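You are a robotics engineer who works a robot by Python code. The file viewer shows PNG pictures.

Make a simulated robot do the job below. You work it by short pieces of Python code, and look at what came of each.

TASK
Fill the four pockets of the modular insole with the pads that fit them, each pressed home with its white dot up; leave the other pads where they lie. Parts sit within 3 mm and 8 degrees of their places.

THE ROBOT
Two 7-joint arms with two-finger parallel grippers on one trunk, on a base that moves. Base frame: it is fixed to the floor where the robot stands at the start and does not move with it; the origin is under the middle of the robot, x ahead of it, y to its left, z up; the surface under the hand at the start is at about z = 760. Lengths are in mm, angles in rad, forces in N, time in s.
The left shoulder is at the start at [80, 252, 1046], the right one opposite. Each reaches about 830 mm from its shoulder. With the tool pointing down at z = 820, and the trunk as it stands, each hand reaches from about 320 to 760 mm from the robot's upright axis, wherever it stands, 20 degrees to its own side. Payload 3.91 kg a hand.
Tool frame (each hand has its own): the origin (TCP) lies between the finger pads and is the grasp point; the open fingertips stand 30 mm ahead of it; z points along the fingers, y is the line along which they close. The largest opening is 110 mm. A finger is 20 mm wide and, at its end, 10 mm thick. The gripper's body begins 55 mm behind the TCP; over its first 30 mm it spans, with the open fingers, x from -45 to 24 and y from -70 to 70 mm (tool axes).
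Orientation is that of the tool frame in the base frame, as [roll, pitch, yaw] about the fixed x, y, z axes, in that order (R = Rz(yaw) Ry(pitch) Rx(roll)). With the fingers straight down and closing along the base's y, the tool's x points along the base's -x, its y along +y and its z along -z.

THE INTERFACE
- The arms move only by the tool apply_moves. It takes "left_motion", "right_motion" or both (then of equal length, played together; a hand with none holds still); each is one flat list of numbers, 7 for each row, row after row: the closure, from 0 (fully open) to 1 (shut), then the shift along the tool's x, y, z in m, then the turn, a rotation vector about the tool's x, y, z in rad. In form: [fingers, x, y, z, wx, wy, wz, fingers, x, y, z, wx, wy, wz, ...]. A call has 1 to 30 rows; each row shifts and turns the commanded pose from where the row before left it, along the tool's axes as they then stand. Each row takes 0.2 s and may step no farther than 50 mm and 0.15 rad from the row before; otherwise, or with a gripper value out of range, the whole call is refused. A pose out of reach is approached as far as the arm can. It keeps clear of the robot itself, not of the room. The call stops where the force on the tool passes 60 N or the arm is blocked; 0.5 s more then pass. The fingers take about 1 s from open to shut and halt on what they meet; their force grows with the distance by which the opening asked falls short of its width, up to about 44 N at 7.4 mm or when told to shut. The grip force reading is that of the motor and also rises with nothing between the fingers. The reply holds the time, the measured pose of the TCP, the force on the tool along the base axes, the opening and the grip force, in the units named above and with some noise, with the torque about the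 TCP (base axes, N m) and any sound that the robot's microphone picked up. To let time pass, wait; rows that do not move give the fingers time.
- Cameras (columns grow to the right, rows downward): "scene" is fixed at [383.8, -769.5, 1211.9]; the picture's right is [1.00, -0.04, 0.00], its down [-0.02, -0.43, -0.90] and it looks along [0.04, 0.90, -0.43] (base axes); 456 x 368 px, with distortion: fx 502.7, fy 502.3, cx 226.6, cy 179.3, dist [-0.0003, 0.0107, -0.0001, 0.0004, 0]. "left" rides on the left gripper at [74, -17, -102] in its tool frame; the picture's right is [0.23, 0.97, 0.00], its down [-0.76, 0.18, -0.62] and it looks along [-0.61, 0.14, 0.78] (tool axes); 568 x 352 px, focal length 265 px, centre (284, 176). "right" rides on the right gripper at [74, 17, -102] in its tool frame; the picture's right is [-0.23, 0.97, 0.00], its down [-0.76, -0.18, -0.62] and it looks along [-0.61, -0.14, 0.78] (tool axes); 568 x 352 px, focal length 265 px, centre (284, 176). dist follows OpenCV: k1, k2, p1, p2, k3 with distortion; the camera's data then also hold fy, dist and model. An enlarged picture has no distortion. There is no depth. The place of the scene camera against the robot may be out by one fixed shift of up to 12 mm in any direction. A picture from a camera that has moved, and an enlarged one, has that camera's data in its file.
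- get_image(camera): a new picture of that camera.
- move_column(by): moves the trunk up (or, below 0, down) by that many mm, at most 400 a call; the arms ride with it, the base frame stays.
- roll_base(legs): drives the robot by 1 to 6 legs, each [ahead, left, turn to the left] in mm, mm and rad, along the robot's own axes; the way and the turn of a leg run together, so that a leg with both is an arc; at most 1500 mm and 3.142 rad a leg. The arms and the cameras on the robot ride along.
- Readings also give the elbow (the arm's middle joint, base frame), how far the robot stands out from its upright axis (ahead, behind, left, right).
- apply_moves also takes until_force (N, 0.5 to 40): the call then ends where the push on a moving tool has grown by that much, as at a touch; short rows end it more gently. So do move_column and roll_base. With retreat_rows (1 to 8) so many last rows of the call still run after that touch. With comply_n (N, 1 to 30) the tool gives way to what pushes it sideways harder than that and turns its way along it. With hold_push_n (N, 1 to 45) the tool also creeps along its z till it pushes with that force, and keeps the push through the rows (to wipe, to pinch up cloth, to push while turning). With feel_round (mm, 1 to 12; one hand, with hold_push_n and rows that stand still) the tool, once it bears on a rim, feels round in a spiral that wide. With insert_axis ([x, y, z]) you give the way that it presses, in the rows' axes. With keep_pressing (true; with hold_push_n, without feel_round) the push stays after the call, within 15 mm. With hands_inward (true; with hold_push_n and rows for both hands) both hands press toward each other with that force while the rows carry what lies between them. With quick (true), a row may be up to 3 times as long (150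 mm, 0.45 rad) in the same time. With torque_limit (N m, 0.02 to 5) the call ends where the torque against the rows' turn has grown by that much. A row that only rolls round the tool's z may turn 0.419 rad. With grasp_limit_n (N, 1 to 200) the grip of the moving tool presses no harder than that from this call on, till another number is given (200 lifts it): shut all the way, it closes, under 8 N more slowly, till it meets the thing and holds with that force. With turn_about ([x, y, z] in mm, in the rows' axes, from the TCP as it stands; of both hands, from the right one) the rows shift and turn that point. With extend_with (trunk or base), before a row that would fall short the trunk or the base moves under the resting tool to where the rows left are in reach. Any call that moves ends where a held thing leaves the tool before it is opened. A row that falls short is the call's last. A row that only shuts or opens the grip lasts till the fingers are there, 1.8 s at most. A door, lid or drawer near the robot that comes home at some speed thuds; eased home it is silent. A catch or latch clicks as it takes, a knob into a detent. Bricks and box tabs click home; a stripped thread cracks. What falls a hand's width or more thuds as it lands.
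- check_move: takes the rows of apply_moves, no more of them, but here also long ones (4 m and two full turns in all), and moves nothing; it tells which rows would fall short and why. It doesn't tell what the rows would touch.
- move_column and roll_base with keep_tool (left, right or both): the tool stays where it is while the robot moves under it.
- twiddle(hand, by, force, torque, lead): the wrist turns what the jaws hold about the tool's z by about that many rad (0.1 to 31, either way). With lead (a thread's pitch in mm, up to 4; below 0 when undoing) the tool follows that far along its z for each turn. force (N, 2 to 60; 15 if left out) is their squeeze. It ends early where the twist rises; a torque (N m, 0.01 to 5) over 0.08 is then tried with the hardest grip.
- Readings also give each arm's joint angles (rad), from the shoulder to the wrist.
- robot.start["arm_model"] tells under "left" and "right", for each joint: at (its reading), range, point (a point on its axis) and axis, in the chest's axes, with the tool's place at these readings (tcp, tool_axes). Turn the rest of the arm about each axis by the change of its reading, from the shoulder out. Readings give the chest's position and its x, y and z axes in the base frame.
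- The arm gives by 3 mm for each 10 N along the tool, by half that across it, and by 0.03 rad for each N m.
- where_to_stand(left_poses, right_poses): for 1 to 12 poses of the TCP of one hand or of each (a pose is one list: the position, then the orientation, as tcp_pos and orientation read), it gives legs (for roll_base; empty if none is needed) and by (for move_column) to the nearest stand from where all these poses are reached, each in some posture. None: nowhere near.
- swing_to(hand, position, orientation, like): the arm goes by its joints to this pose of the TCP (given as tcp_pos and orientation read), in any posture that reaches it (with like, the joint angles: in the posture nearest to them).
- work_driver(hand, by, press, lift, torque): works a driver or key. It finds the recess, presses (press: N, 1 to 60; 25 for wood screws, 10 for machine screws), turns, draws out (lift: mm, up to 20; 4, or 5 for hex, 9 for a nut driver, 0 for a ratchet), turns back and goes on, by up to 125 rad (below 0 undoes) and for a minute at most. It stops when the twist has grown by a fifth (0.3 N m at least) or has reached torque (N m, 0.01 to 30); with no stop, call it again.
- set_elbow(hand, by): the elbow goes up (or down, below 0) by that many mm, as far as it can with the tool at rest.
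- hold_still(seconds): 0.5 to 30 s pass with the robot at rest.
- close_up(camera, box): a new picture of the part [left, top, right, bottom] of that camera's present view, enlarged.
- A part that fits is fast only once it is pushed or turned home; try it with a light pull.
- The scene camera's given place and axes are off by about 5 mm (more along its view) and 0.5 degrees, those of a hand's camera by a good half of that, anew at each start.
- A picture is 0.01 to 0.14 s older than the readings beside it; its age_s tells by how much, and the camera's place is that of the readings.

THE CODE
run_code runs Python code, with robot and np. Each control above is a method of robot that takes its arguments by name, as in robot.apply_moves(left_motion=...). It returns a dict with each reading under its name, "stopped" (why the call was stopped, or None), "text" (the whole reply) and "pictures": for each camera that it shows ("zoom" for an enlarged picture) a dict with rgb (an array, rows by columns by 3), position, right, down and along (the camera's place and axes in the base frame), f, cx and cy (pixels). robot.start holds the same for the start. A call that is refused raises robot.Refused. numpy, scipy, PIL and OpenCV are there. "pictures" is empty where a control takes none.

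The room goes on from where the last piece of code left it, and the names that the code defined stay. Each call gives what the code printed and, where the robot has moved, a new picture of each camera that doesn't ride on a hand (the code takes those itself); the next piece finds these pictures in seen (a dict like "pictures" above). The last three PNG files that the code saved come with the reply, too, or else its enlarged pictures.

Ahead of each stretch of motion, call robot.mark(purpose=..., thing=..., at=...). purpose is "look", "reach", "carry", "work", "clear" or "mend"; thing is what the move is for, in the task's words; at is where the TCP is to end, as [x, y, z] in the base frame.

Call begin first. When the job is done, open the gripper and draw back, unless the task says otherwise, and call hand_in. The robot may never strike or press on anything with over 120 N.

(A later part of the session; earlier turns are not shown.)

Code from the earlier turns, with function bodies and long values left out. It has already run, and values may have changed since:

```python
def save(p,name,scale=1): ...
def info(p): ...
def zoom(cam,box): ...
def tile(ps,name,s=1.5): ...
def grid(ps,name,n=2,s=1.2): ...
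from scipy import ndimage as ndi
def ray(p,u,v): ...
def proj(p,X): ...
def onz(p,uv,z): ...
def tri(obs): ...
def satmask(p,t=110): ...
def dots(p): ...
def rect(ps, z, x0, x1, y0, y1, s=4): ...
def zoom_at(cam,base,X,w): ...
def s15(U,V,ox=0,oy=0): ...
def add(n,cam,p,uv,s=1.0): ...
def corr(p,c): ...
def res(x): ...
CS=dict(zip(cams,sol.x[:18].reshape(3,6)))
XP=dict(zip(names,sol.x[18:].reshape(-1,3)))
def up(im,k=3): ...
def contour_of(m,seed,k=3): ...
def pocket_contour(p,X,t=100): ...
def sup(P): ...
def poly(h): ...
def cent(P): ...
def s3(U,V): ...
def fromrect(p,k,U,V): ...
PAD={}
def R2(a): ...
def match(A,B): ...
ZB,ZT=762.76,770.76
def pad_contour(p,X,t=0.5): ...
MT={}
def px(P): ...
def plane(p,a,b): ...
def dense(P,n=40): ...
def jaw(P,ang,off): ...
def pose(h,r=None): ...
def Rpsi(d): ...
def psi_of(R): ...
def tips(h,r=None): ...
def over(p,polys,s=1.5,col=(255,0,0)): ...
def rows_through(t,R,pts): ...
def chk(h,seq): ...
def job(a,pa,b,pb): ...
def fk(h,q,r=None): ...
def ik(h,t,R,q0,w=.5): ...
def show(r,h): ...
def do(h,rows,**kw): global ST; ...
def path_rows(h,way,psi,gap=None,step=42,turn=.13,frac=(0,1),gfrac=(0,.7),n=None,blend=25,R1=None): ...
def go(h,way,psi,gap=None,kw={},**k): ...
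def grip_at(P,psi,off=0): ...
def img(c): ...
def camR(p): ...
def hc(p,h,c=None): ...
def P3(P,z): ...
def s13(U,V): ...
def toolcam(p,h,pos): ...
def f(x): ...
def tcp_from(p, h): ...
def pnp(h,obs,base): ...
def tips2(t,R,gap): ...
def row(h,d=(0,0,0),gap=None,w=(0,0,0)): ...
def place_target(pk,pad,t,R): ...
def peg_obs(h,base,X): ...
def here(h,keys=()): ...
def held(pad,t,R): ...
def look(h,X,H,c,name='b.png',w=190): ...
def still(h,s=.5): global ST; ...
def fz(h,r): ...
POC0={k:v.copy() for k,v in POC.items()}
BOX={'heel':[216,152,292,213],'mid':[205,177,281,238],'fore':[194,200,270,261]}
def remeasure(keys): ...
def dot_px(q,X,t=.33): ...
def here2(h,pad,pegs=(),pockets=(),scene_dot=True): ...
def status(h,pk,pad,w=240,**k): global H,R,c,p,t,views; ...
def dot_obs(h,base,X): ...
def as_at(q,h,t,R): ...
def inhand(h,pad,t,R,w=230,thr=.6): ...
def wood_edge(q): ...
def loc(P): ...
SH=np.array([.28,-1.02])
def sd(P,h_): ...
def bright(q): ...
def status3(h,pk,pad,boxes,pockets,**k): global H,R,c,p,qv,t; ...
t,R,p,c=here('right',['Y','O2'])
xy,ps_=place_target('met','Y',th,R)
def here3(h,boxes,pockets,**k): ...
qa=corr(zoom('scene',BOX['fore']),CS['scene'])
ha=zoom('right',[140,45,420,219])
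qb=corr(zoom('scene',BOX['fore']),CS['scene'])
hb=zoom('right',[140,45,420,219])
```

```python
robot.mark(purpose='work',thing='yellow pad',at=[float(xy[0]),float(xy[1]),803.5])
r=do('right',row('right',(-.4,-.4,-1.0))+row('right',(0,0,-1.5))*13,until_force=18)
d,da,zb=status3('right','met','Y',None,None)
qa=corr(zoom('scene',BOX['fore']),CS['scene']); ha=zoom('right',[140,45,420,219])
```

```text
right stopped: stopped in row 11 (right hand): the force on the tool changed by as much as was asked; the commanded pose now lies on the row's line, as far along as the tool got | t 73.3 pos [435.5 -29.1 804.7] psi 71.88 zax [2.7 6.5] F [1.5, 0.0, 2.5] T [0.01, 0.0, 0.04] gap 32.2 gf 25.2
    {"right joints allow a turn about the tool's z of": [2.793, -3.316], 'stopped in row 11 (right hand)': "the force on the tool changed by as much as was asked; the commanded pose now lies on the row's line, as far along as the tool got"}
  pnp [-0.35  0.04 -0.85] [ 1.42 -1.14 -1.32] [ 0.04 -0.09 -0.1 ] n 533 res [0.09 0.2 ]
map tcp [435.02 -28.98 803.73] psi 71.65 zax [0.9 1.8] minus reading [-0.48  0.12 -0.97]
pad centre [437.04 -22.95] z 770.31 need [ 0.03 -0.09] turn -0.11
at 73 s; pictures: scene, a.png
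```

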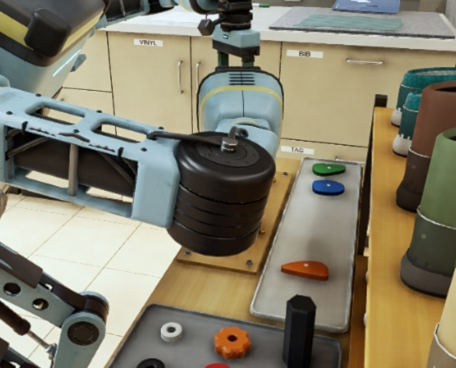

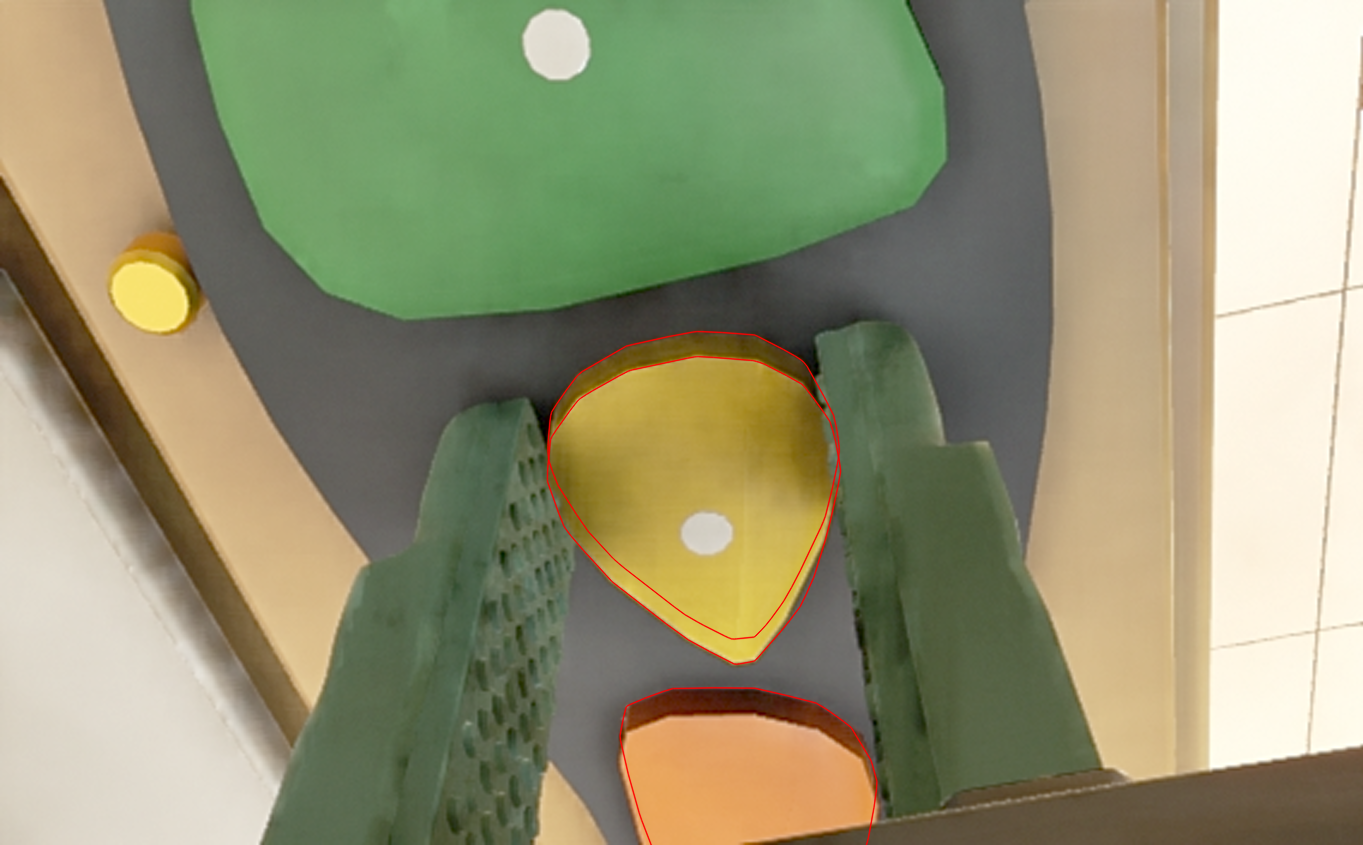

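```python
robot.mark(purpose='mend',thing='yellow pad',at=[float(xy[0]),float(xy[1]),805.2])
za=zoom('right',[205,90,365,189])
r=do('right',row('right',gap=38)+row('right',(0,0,2.2)))
zb_=zoom('right',[205,90,365,189])
d,da,zb=status3('right','met','Y',None,None)
qv=corr(hc(zb_,'right'),c); print('dot on z=780',onz(qv,dot_px(qv,np.array([438,-20,780.])),780.)[0])
e,a,s=MT['met','Y']; print('expected',(XP['Y'][:2]-cent(PAD['Y'])[0])@R2(np.radians(a)).T+s[:2])
grid([bright(za),bright(zb_)],'a.png',n=1,s=2)
```

```text
right stopped: None | t 74.2 pos [434.6 -28.2 806.6] psi 71.88 zax [1.  4.9] F [-0.9, 0.1, 0.1] T [0.02, -0.01, 0.03] gap 37.6 gf 0.0
    {"right joints allow a turn about the tool's z of": [2.793, -3.316]}
  pnp [ 0.19 -0.46 -0.92] [ 1.07 -1.23 -1.44] [ 0.05 -0.11 -0.13] n 516 res [0.07 0.2 ]
map tcp [434.84 -29.12 805.79] psi 71.63 zax [0.5 2.5] minus reading [ 0.24 -0.92 -0.81]
pad centre [436.85 -23.07] z 772.37 need [0.22 0.03] turn -0.10
dot on z=780 [438.17 -20.12 780.  ]
expected [437.96 -20.54]
at 74 s; pictures: scene, a.png
```

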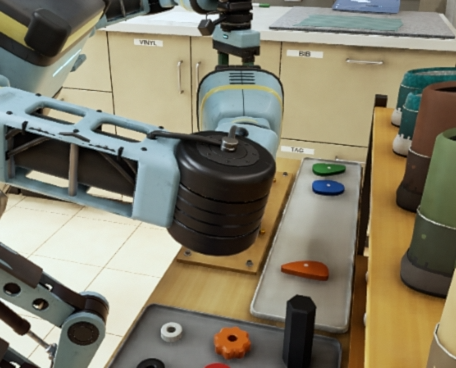

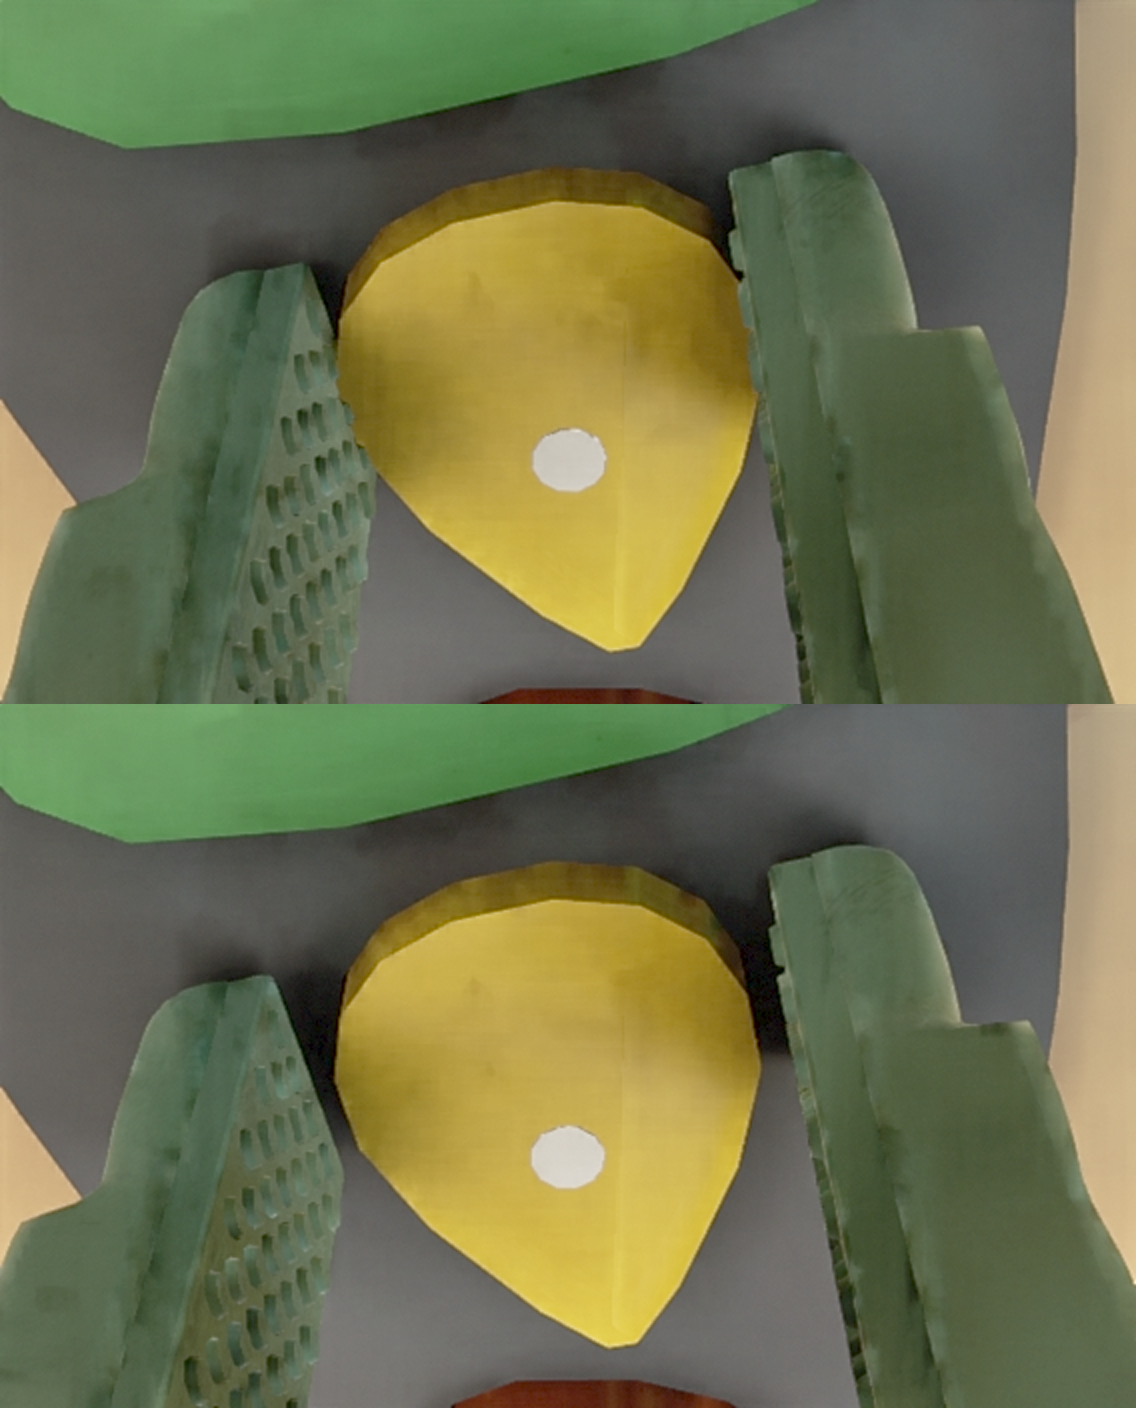

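```python
r=do('right',row('right',(0,0,-.5))+row('right',gap=0),grasp_limit_n=25)
d,da,zb=status3('right','met','Y',None,None); z1=corr(hc(zoom('right',[205,90,365,189]),'right'),c); print(dot_px(z1,np.array([438,-20,780.])))
robot.mark(purpose='work',thing='yellow pad',at=[float(xy[0]),float(xy[1]),804.5])
r=do('right',row('right')*6,hold_push_n=25)
d,da,zb=status3('right','met','Y',None,None); z2=corr(hc(zoom('right',[205,90,365,189]),'right'),c); print(dot_px(z2,np.array([438,-20,780.])))
grid([bright(z1),bright(z2)],'a.png',n=1,s=2)
```

```text
right stopped: None | t 75.1 pos [434.6 -28.3 806.6] psi 71.77 zax [0.7 4. ] F [1.2, -0.4, 0.2] T [0.01, 0.01, 0.0] gap 32.2 gf 25.5
    {"right joints allow a turn about the tool's z of": [2.793, -3.316]}
  pnp [ 0.2  -0.38 -1.02] [ 1.1  -1.24 -1.37] [ 0.03 -0.09 -0.13] n 531 res [0.07 0.2 ]
map tcp [434.88 -29.15 805.79] psi 71.63 zax [0.7 2.4] minus reading [ 0.28 -0.85 -0.81]
pad centre [436.89 -23.1 ] z 772.37 need [0.18 0.06] turn -0.09
[284.53 225.95]
right stopped: None | t 76.5 pos [435.3 -28.9 804.6] psi 71.77 zax [2.8 6.5] F [0.7, -3.9, 27.2] T [-0.1, 0.23, -0.02] gap 32.2 gf 25.7
    {'left_mean force': [-0.15, -0.27, 0.04], 'right_mean force': [0.42, -2.67, 18.62], "right joints allow a turn about the tool's z of": [2.793, -3.316], 'heard': 'snap'}
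  pnp [-1.41  0.13 -0.65] [ 1.09 -0.96 -1.09] [ 0.06 -0.1  -0.09] n 488 res [0.08 0.19]
map tcp [435.09 -28.94 803.8 ] psi 71.52 zax [2.6 5.2] minus reading [-0.21 -0.04 -0.8 ]
pad centre [437.18 -22.8 ] z 770.39 need [-0.1  -0.24] turn 0.02
[284.02 228.47]
at 77 s; pictures: scene, a.png
```

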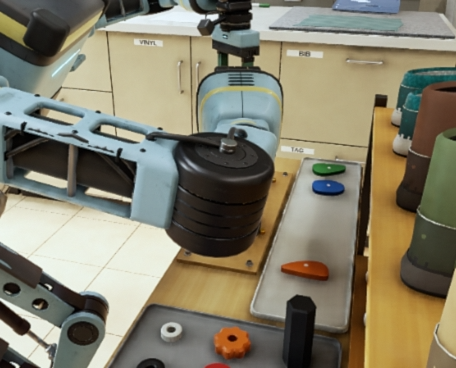

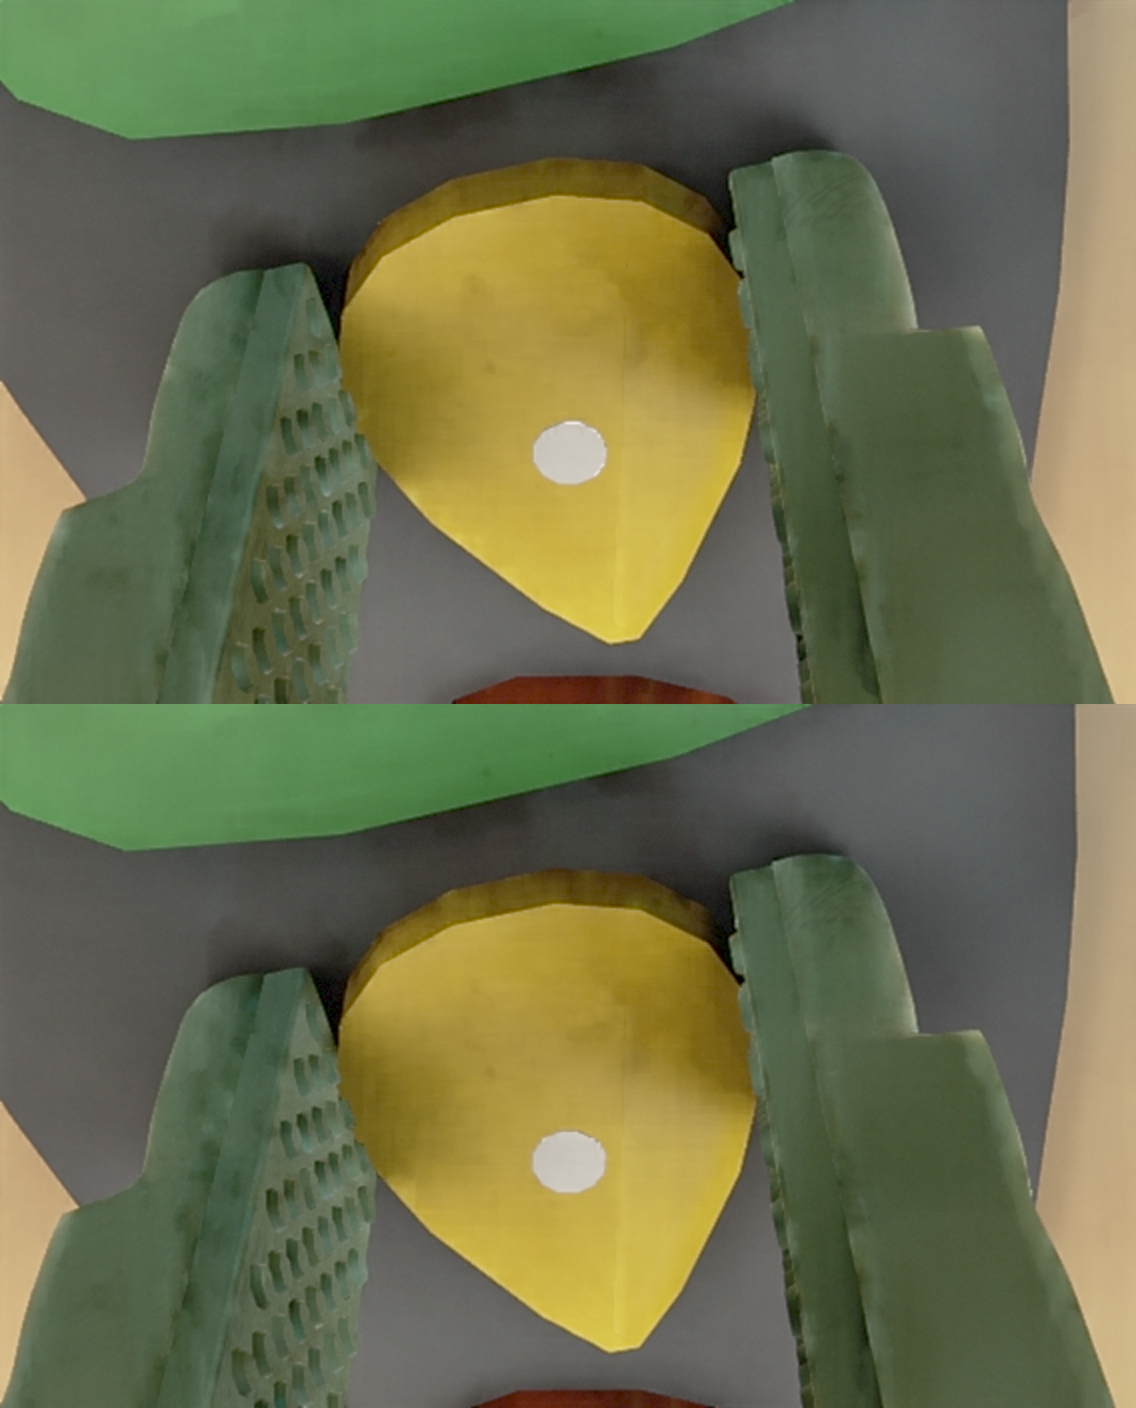

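```python
def pegpx():
    q=zoom('right',[130,70,225,129]); im=up(q['rgb']); m=ndi.binary_opening((im[...,0]>170)&(im[...,1]>140)&(im[...,2]<.55*im[...,1]),iterations=5); lab,n=ndi.label(m); m=lab==np.argmax(np.bincount(lab.ravel())[1:])+1; return np.array(ndi.center_of_mass(m))[::-1]/3
print(pegpx())
r=do('right',row('right',(0,0,2.5))*4+row('right')*3)
d,da,zb=status3('right','met','Y',None,None); print(pegpx())
qa=corr(zoom('scene',BOX['fore']),CS['scene']); ha=zoom('right',[140,45,420,219]); save(qa,'a.png',1.5)
```

```text
[239.91 215.16]
right stopped: None | t 78.0 pos [435.4 -28.6 804.6] psi 71.77 zax [0.4 3. ] F [1.7, 0.4, 3.6] T [-0.02, 0.01, 0.01] gap 31.5 gf 25.4
    {'left_mean force': [-0.14, 0.14, 0.09], 'right_mean force': [1.36, -0.16, 3.83], "right joints allow a turn about the tool's z of": [2.793, -3.316]}
  pnp [-1.46 -0.24 -0.72] [ 1.19 -1.05 -1.01] [ 0.02 -0.09 -0.12] n 545 res [0.09 0.19]
map tcp [435.2  -28.89 803.71] psi 71.55 zax [1.7 4. ] minus reading [-0.2  -0.29 -0.89]
pad centre [437.25 -22.79] z 770.30 need [-0.18 -0.25] turn -0.01
[238.22 211.71]
at 78 s; pictures: scene, a.png
```

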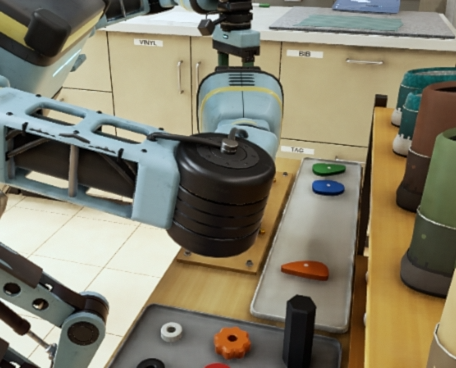

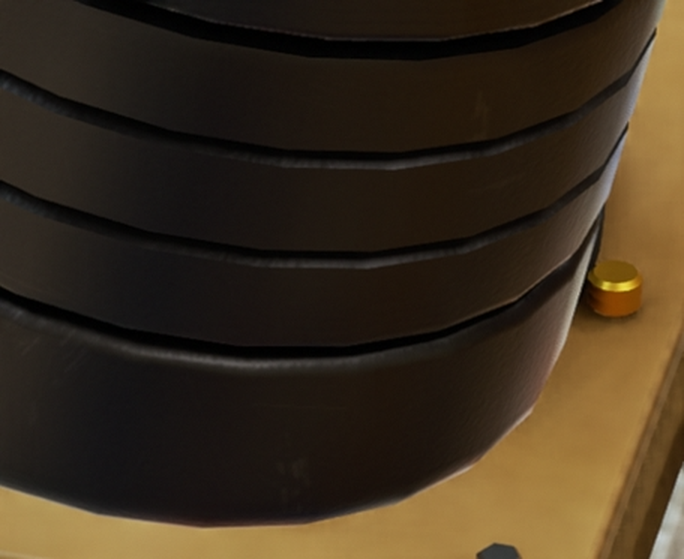

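```python
r=do('right',row('right',(.15,0,1.0))+row('right',(0,0,.7))+row('right',(0,0,.3))*3+row('right')*3)
d,da,zb=status3('right','met','Y',None,None); print(pegpx())
qb=corr(zoom('scene',BOX['fore']),CS['scene']); hb=zoom('right',[140,45,420,219])
grid([ha,hb,np.clip(abs(ha['rgb'].astype(float)-hb['rgb'])*4,0,255),np.clip(abs(qa['rgb'].astype(float)-qb['rgb'])*4,0,255)],'a.png',s=1.2)
```

```text
right stopped: None | t 79.7 pos [435.5 -28.4 805.1] psi 71.83 zax [1.8 3.6] F [0.5, 0.5, -0.2] T [0.03, 0.0, 0.02] gap 31.5 gf 25.3
    {'left_mean force': [-0.03, 0.3, 0.04], 'right_mean force': [0.82, 0.8, -0.06], "right joints allow a turn about the tool's z of": [2.793, -3.316]}
  pnp [-0.39 -0.49 -1.14] [ 1.39 -1.28 -1.65] [ 0.05 -0.12 -0.14] n 570 res [0.08 0.18]
map tcp [435.22 -28.93 803.82] psi 71.57 zax [-0.5  4.1] minus reading [-0.28 -0.53 -1.28]
pad centre [437.2  -22.82] z 770.41 need [-0.13 -0.22] turn -0.04
[241.31 211.44]
at 80 s; pictures: scene, a.png
```

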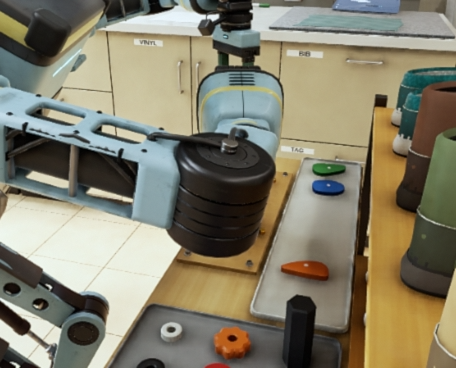

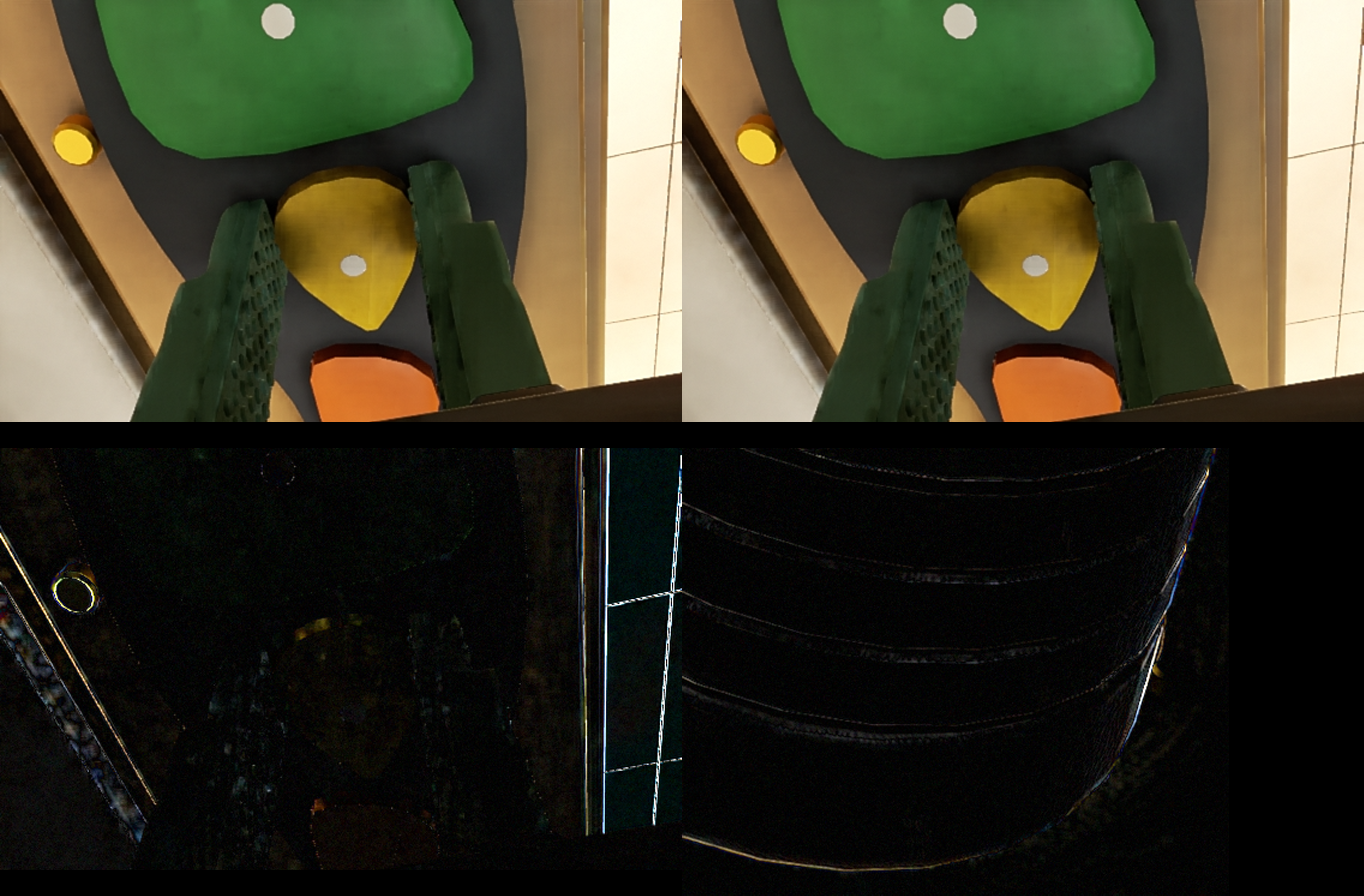

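```python
r=do('right',row('right',(0,0,.4))*2+row('right')*3)
d,da,zb=status3('right','met','Y',None,None); print(pegpx())
qb=corr(zoom('scene',BOX['fore']),CS['scene']); hb=zoom('right',[140,45,420,219])
grid([ha,hb,np.clip(abs(ha['rgb'].astype(float)-hb['rgb'])*4,0,255),np.clip(abs(qa['rgb'].astype(float)-qb['rgb'])*4,0,255)],'a.png',s=1.2)
```

```text
right stopped: None | t 80.8 pos [435.5 -28.4 805.2] psi 71.83 zax [1.8 3.6] F [0.2, 0.8, 0.6] T [0.0, 0.0, -0.02] gap 31.5 gf 25.0
    {'left_mean force': [-0.04, -0.07, -0.02], 'right_mean force': [0.5, 0.34, -0.06], "right joints allow a turn about the tool's z of": [2.793, -3.316]}
  pnp [-0.37 -0.55 -1.16] [ 1.24 -1.28 -1.33] [ 0.05 -0.12 -0.14] n 538 res [0.1  0.19]
map tcp [435.22 -28.93 803.87] psi 71.57 zax [-0.8  3.7] minus reading [-0.28 -0.53 -1.33]
pad centre [437.19 -22.84] z 770.45 need [-0.12 -0.2 ] turn -0.03
[241.82 211.26]
at 81 s; pictures: scene, a.png
```

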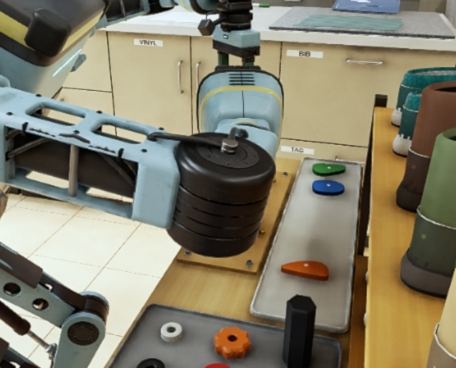

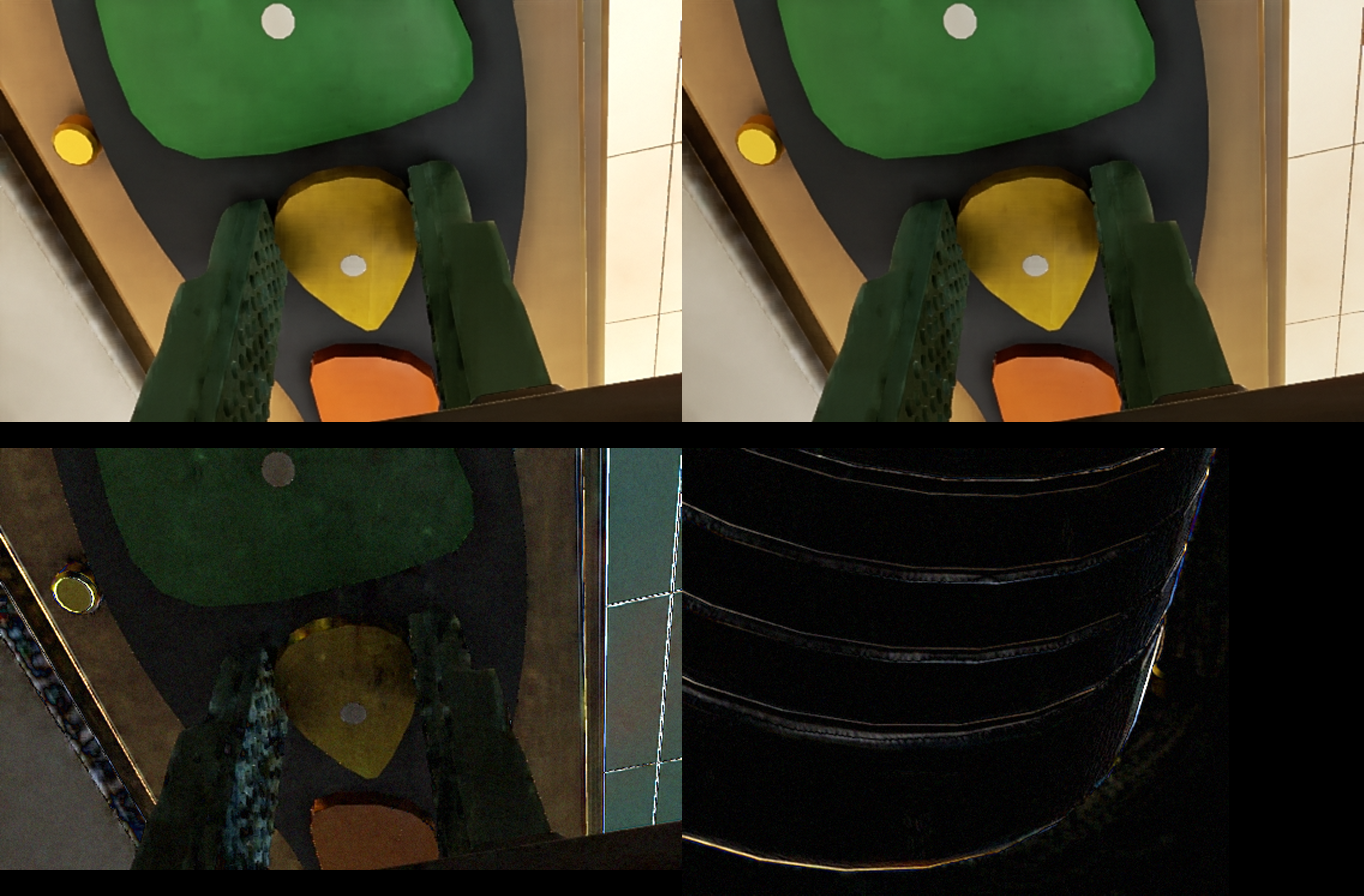

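```python
r=do('right',row('right',(0,0,.8))+row('right')*3)
d,da,zb=status3('right','met','Y',None,None); print(pegpx())
qb=corr(zoom('scene',BOX['fore']),CS['scene']); hb=zoom('right',[140,45,420,219])
grid([ha,hb,np.clip(abs(ha['rgb'].astype(float)-hb['rgb'])*4,0,255),np.clip(abs(qa['rgb'].astype(float)-qb['rgb'])*4,0,255)],'a.png',s=1.2)
```

```text
right stopped: None | t 81.7 pos [433.8 -28.  808. ] psi 71.88 zax [ 1.6 10. ] F [0.0, 2.4, 0.0] T [0.07, 0.0, -0.01] gap 31.5 gf 25.8
    {'left_mean force': [0.1, 0.12, 0.19], 'right_mean force': [0.1, 1.7, 0.04], "right joints allow a turn about the tool's z of": [2.793, -3.316]}
  pnp [ 0.53  0.63 -1.46] [ 0.85 -1.26 -0.29] [ 0.02 -0.08 -0.15] n 548 res [0.1 0.2]
map tcp [435.2  -28.99 803.97] psi 71.60 zax [0.4 6. ] minus reading [ 1.4  -0.99 -4.03]
pad centre [437.21 -22.82] z 770.56 need [-0.14 -0.22] turn -0.06
[247.19 205.72]
at 82 s; pictures: scene, a.png
```

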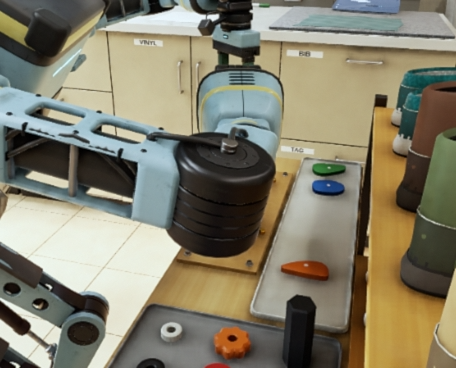

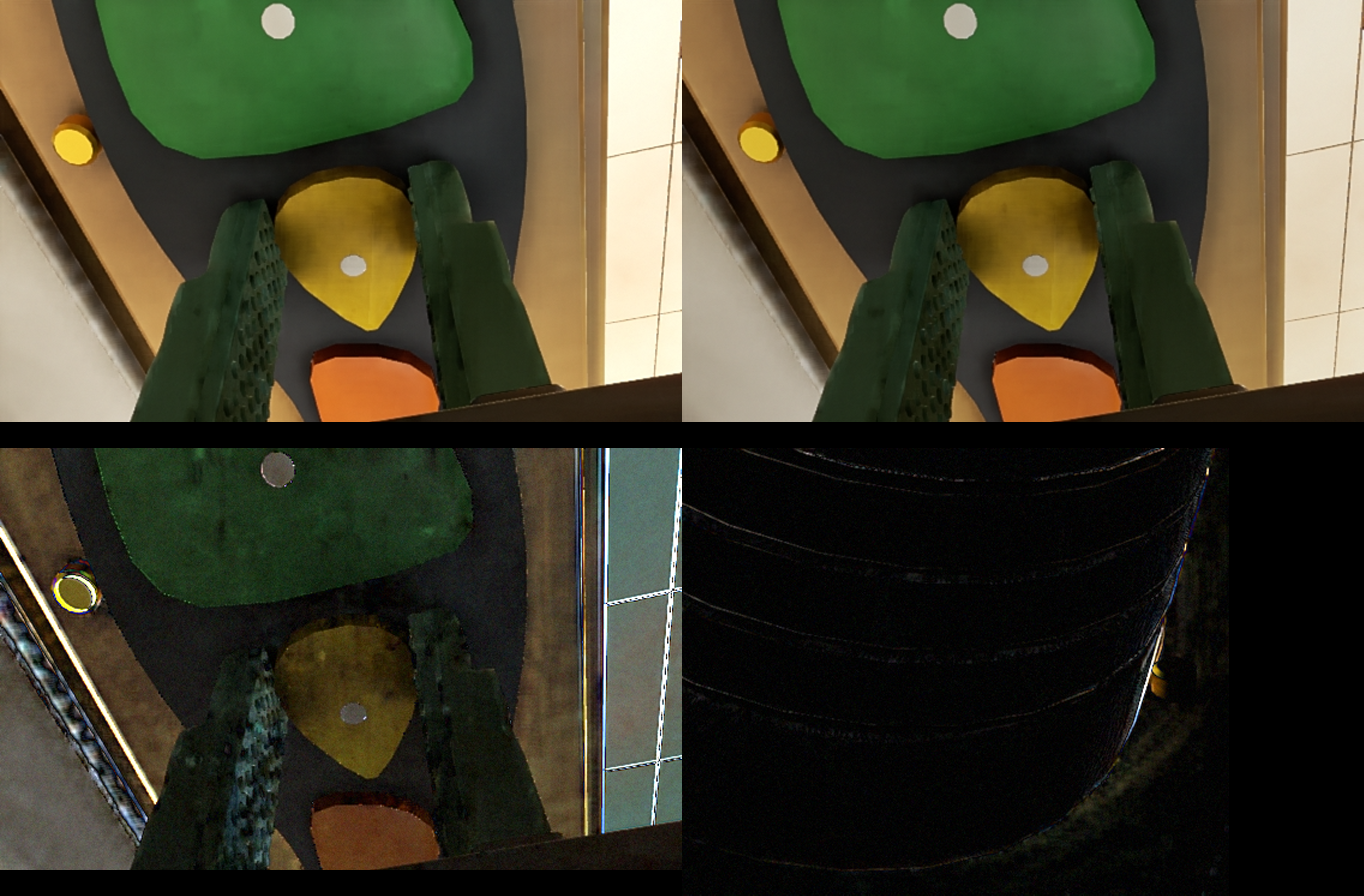

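```python
r=do('right',row('right',(0,.3,-1.9)))
robot.mark(purpose='clear',thing='yellow pad',at=[470,-235,955])
r=do('right',row('right',gap=44))
t0=pose('right')[0]; way=[t0+[0,0,75],(470,-235,955)]; kw=dict(frac=(.2,1),gfrac=(.1,.8),step=44,blend=40)
rows=path_rows('right',way,45,80,**kw); ck=robot.check_move(right_motion=rows)['text']; print(ck); assert ck.startswith('every')
r=go('right',way,45,80,**kw)
F={k:corr(zoom('scene',BOX[k]),CS['scene']) for k in('heel','mid','fore')}; Zf=zoom('scene',[170,140,380,330])
grid([over(q,[P3(POC0[k]+SH,778.1) for k in POC0],1.5) for q in F.values()]+[over(corr(Zf,CS['scene']),[P3(PAD[k],ZT) for k in('O2','B2','G2')],1.5)],'a.png',s=1)
save(img('right'),'b.png',2)
```

```text
right stopped: None | t 82.3 pos [435.2 -27.8 805.1] psi 71.77 zax [1.8 3.6] F [-0.2, -1.0, -0.1] T [0.04, 0.0, -0.03] gap 31.5 gf 25.5
    {"right joints allow a turn about the tool's z of": [2.793, -3.316]}
right stopped: None | t 82.9 pos [434.  -29.2 805.2] psi 71.77 zax [1.8 3.6] F [-0.7, -0.3, -0.7] T [-0.03, 0.0, 0.01] gap 43.6 gf 0.0
    {'left_mean force': [-0.19, 0.03, 0.14], 'right_mean force': [-0.08, 0.17, -0.28], "right joints allow a turn about the tool's z of": [2.793, -3.316]}
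every row is in reach
right stopped: None | t 85.4 pos [ 471.3 -235.2  956.9] psi 44.78 zax [-5.3 -6.1] F [0.4, 1.9, -0.4] T [-0.01, 0.0, -0.01] gap 79.7 gf 0.1
    {"right joints allow a turn about the tool's z of": [2.618, -3.316]}
at 85 s; pictures: scene, a.png, b.png
```

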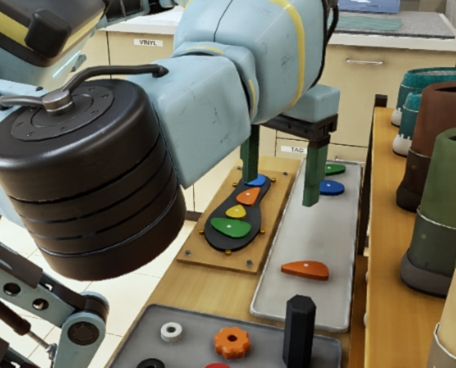

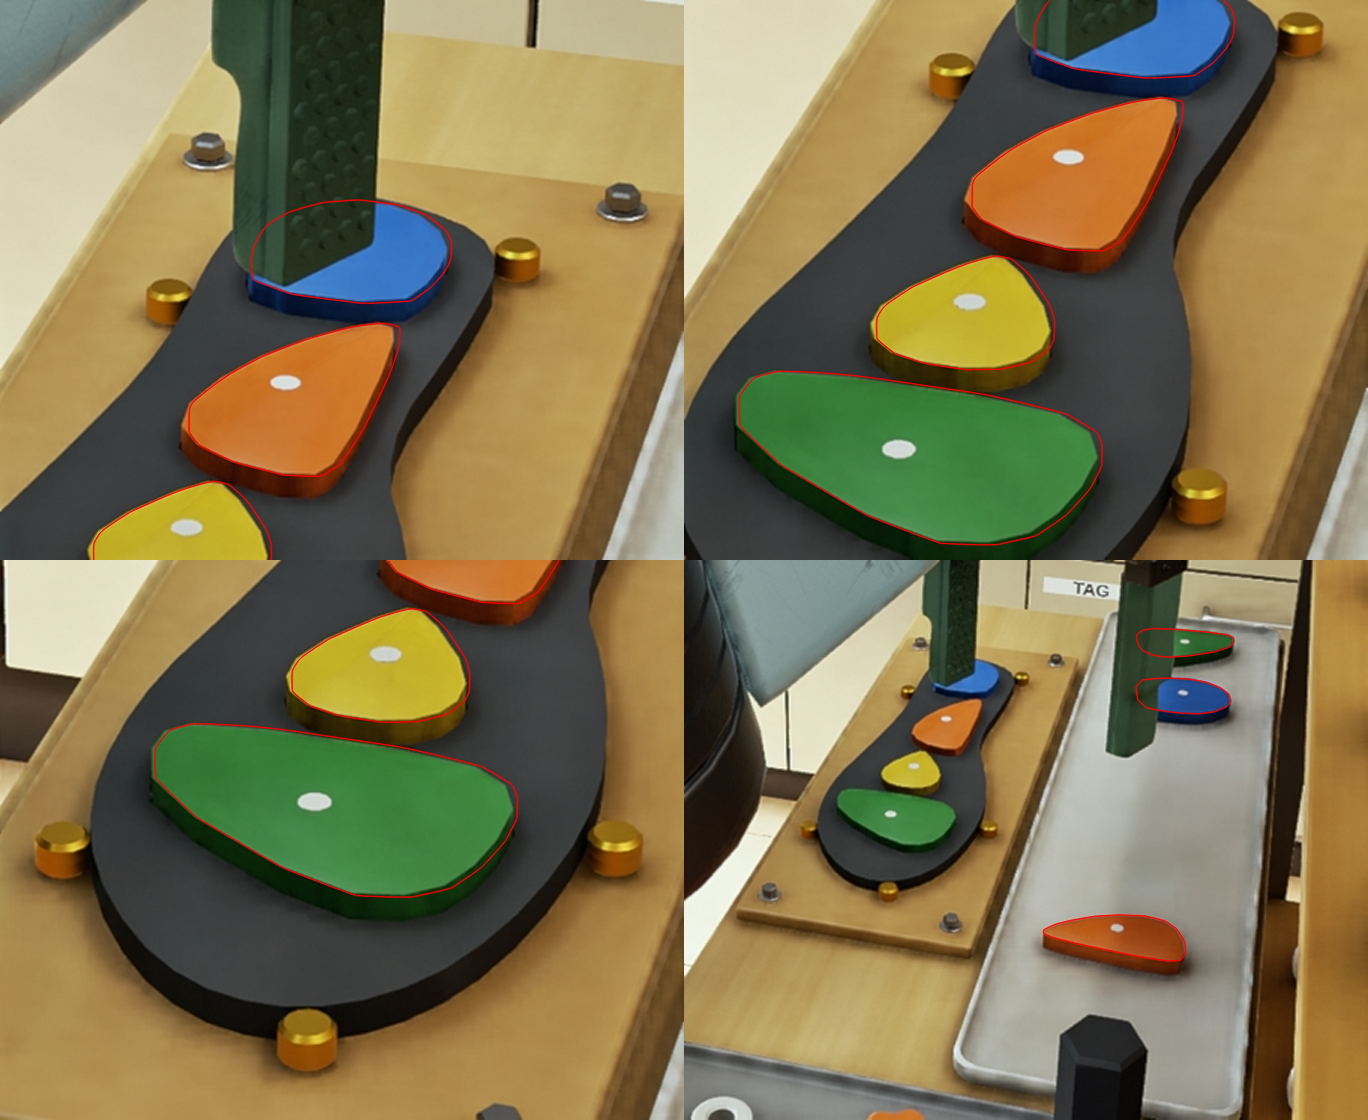

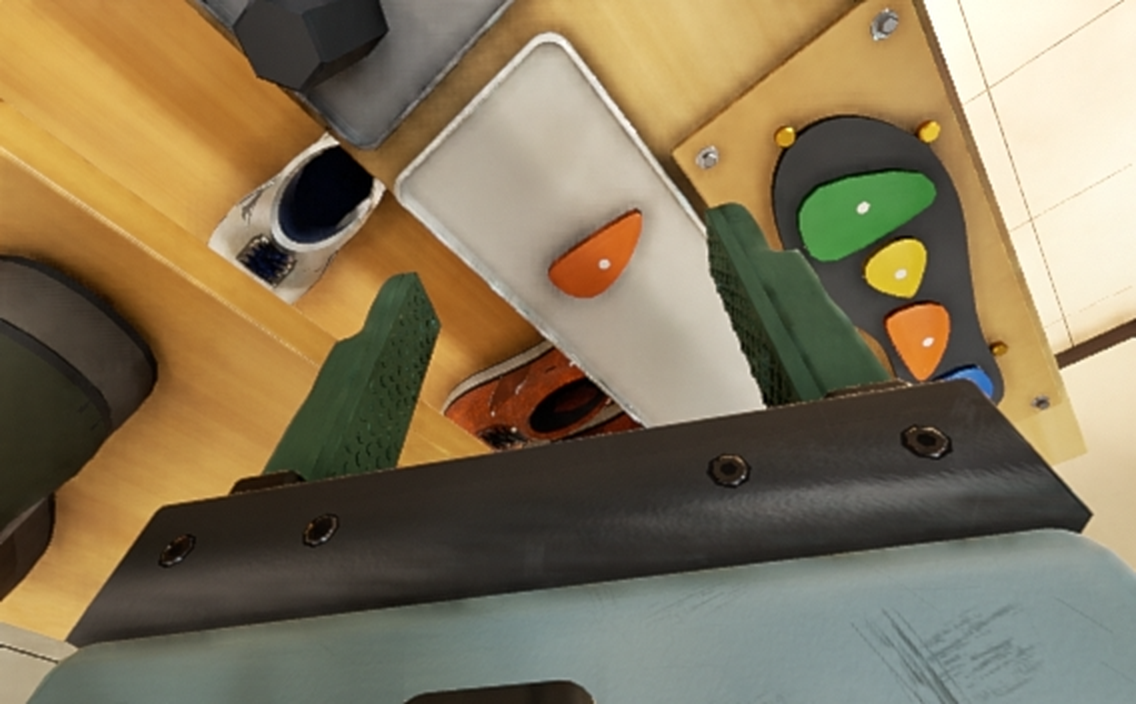

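Request:
hand_in()

```text
Handed in.
```

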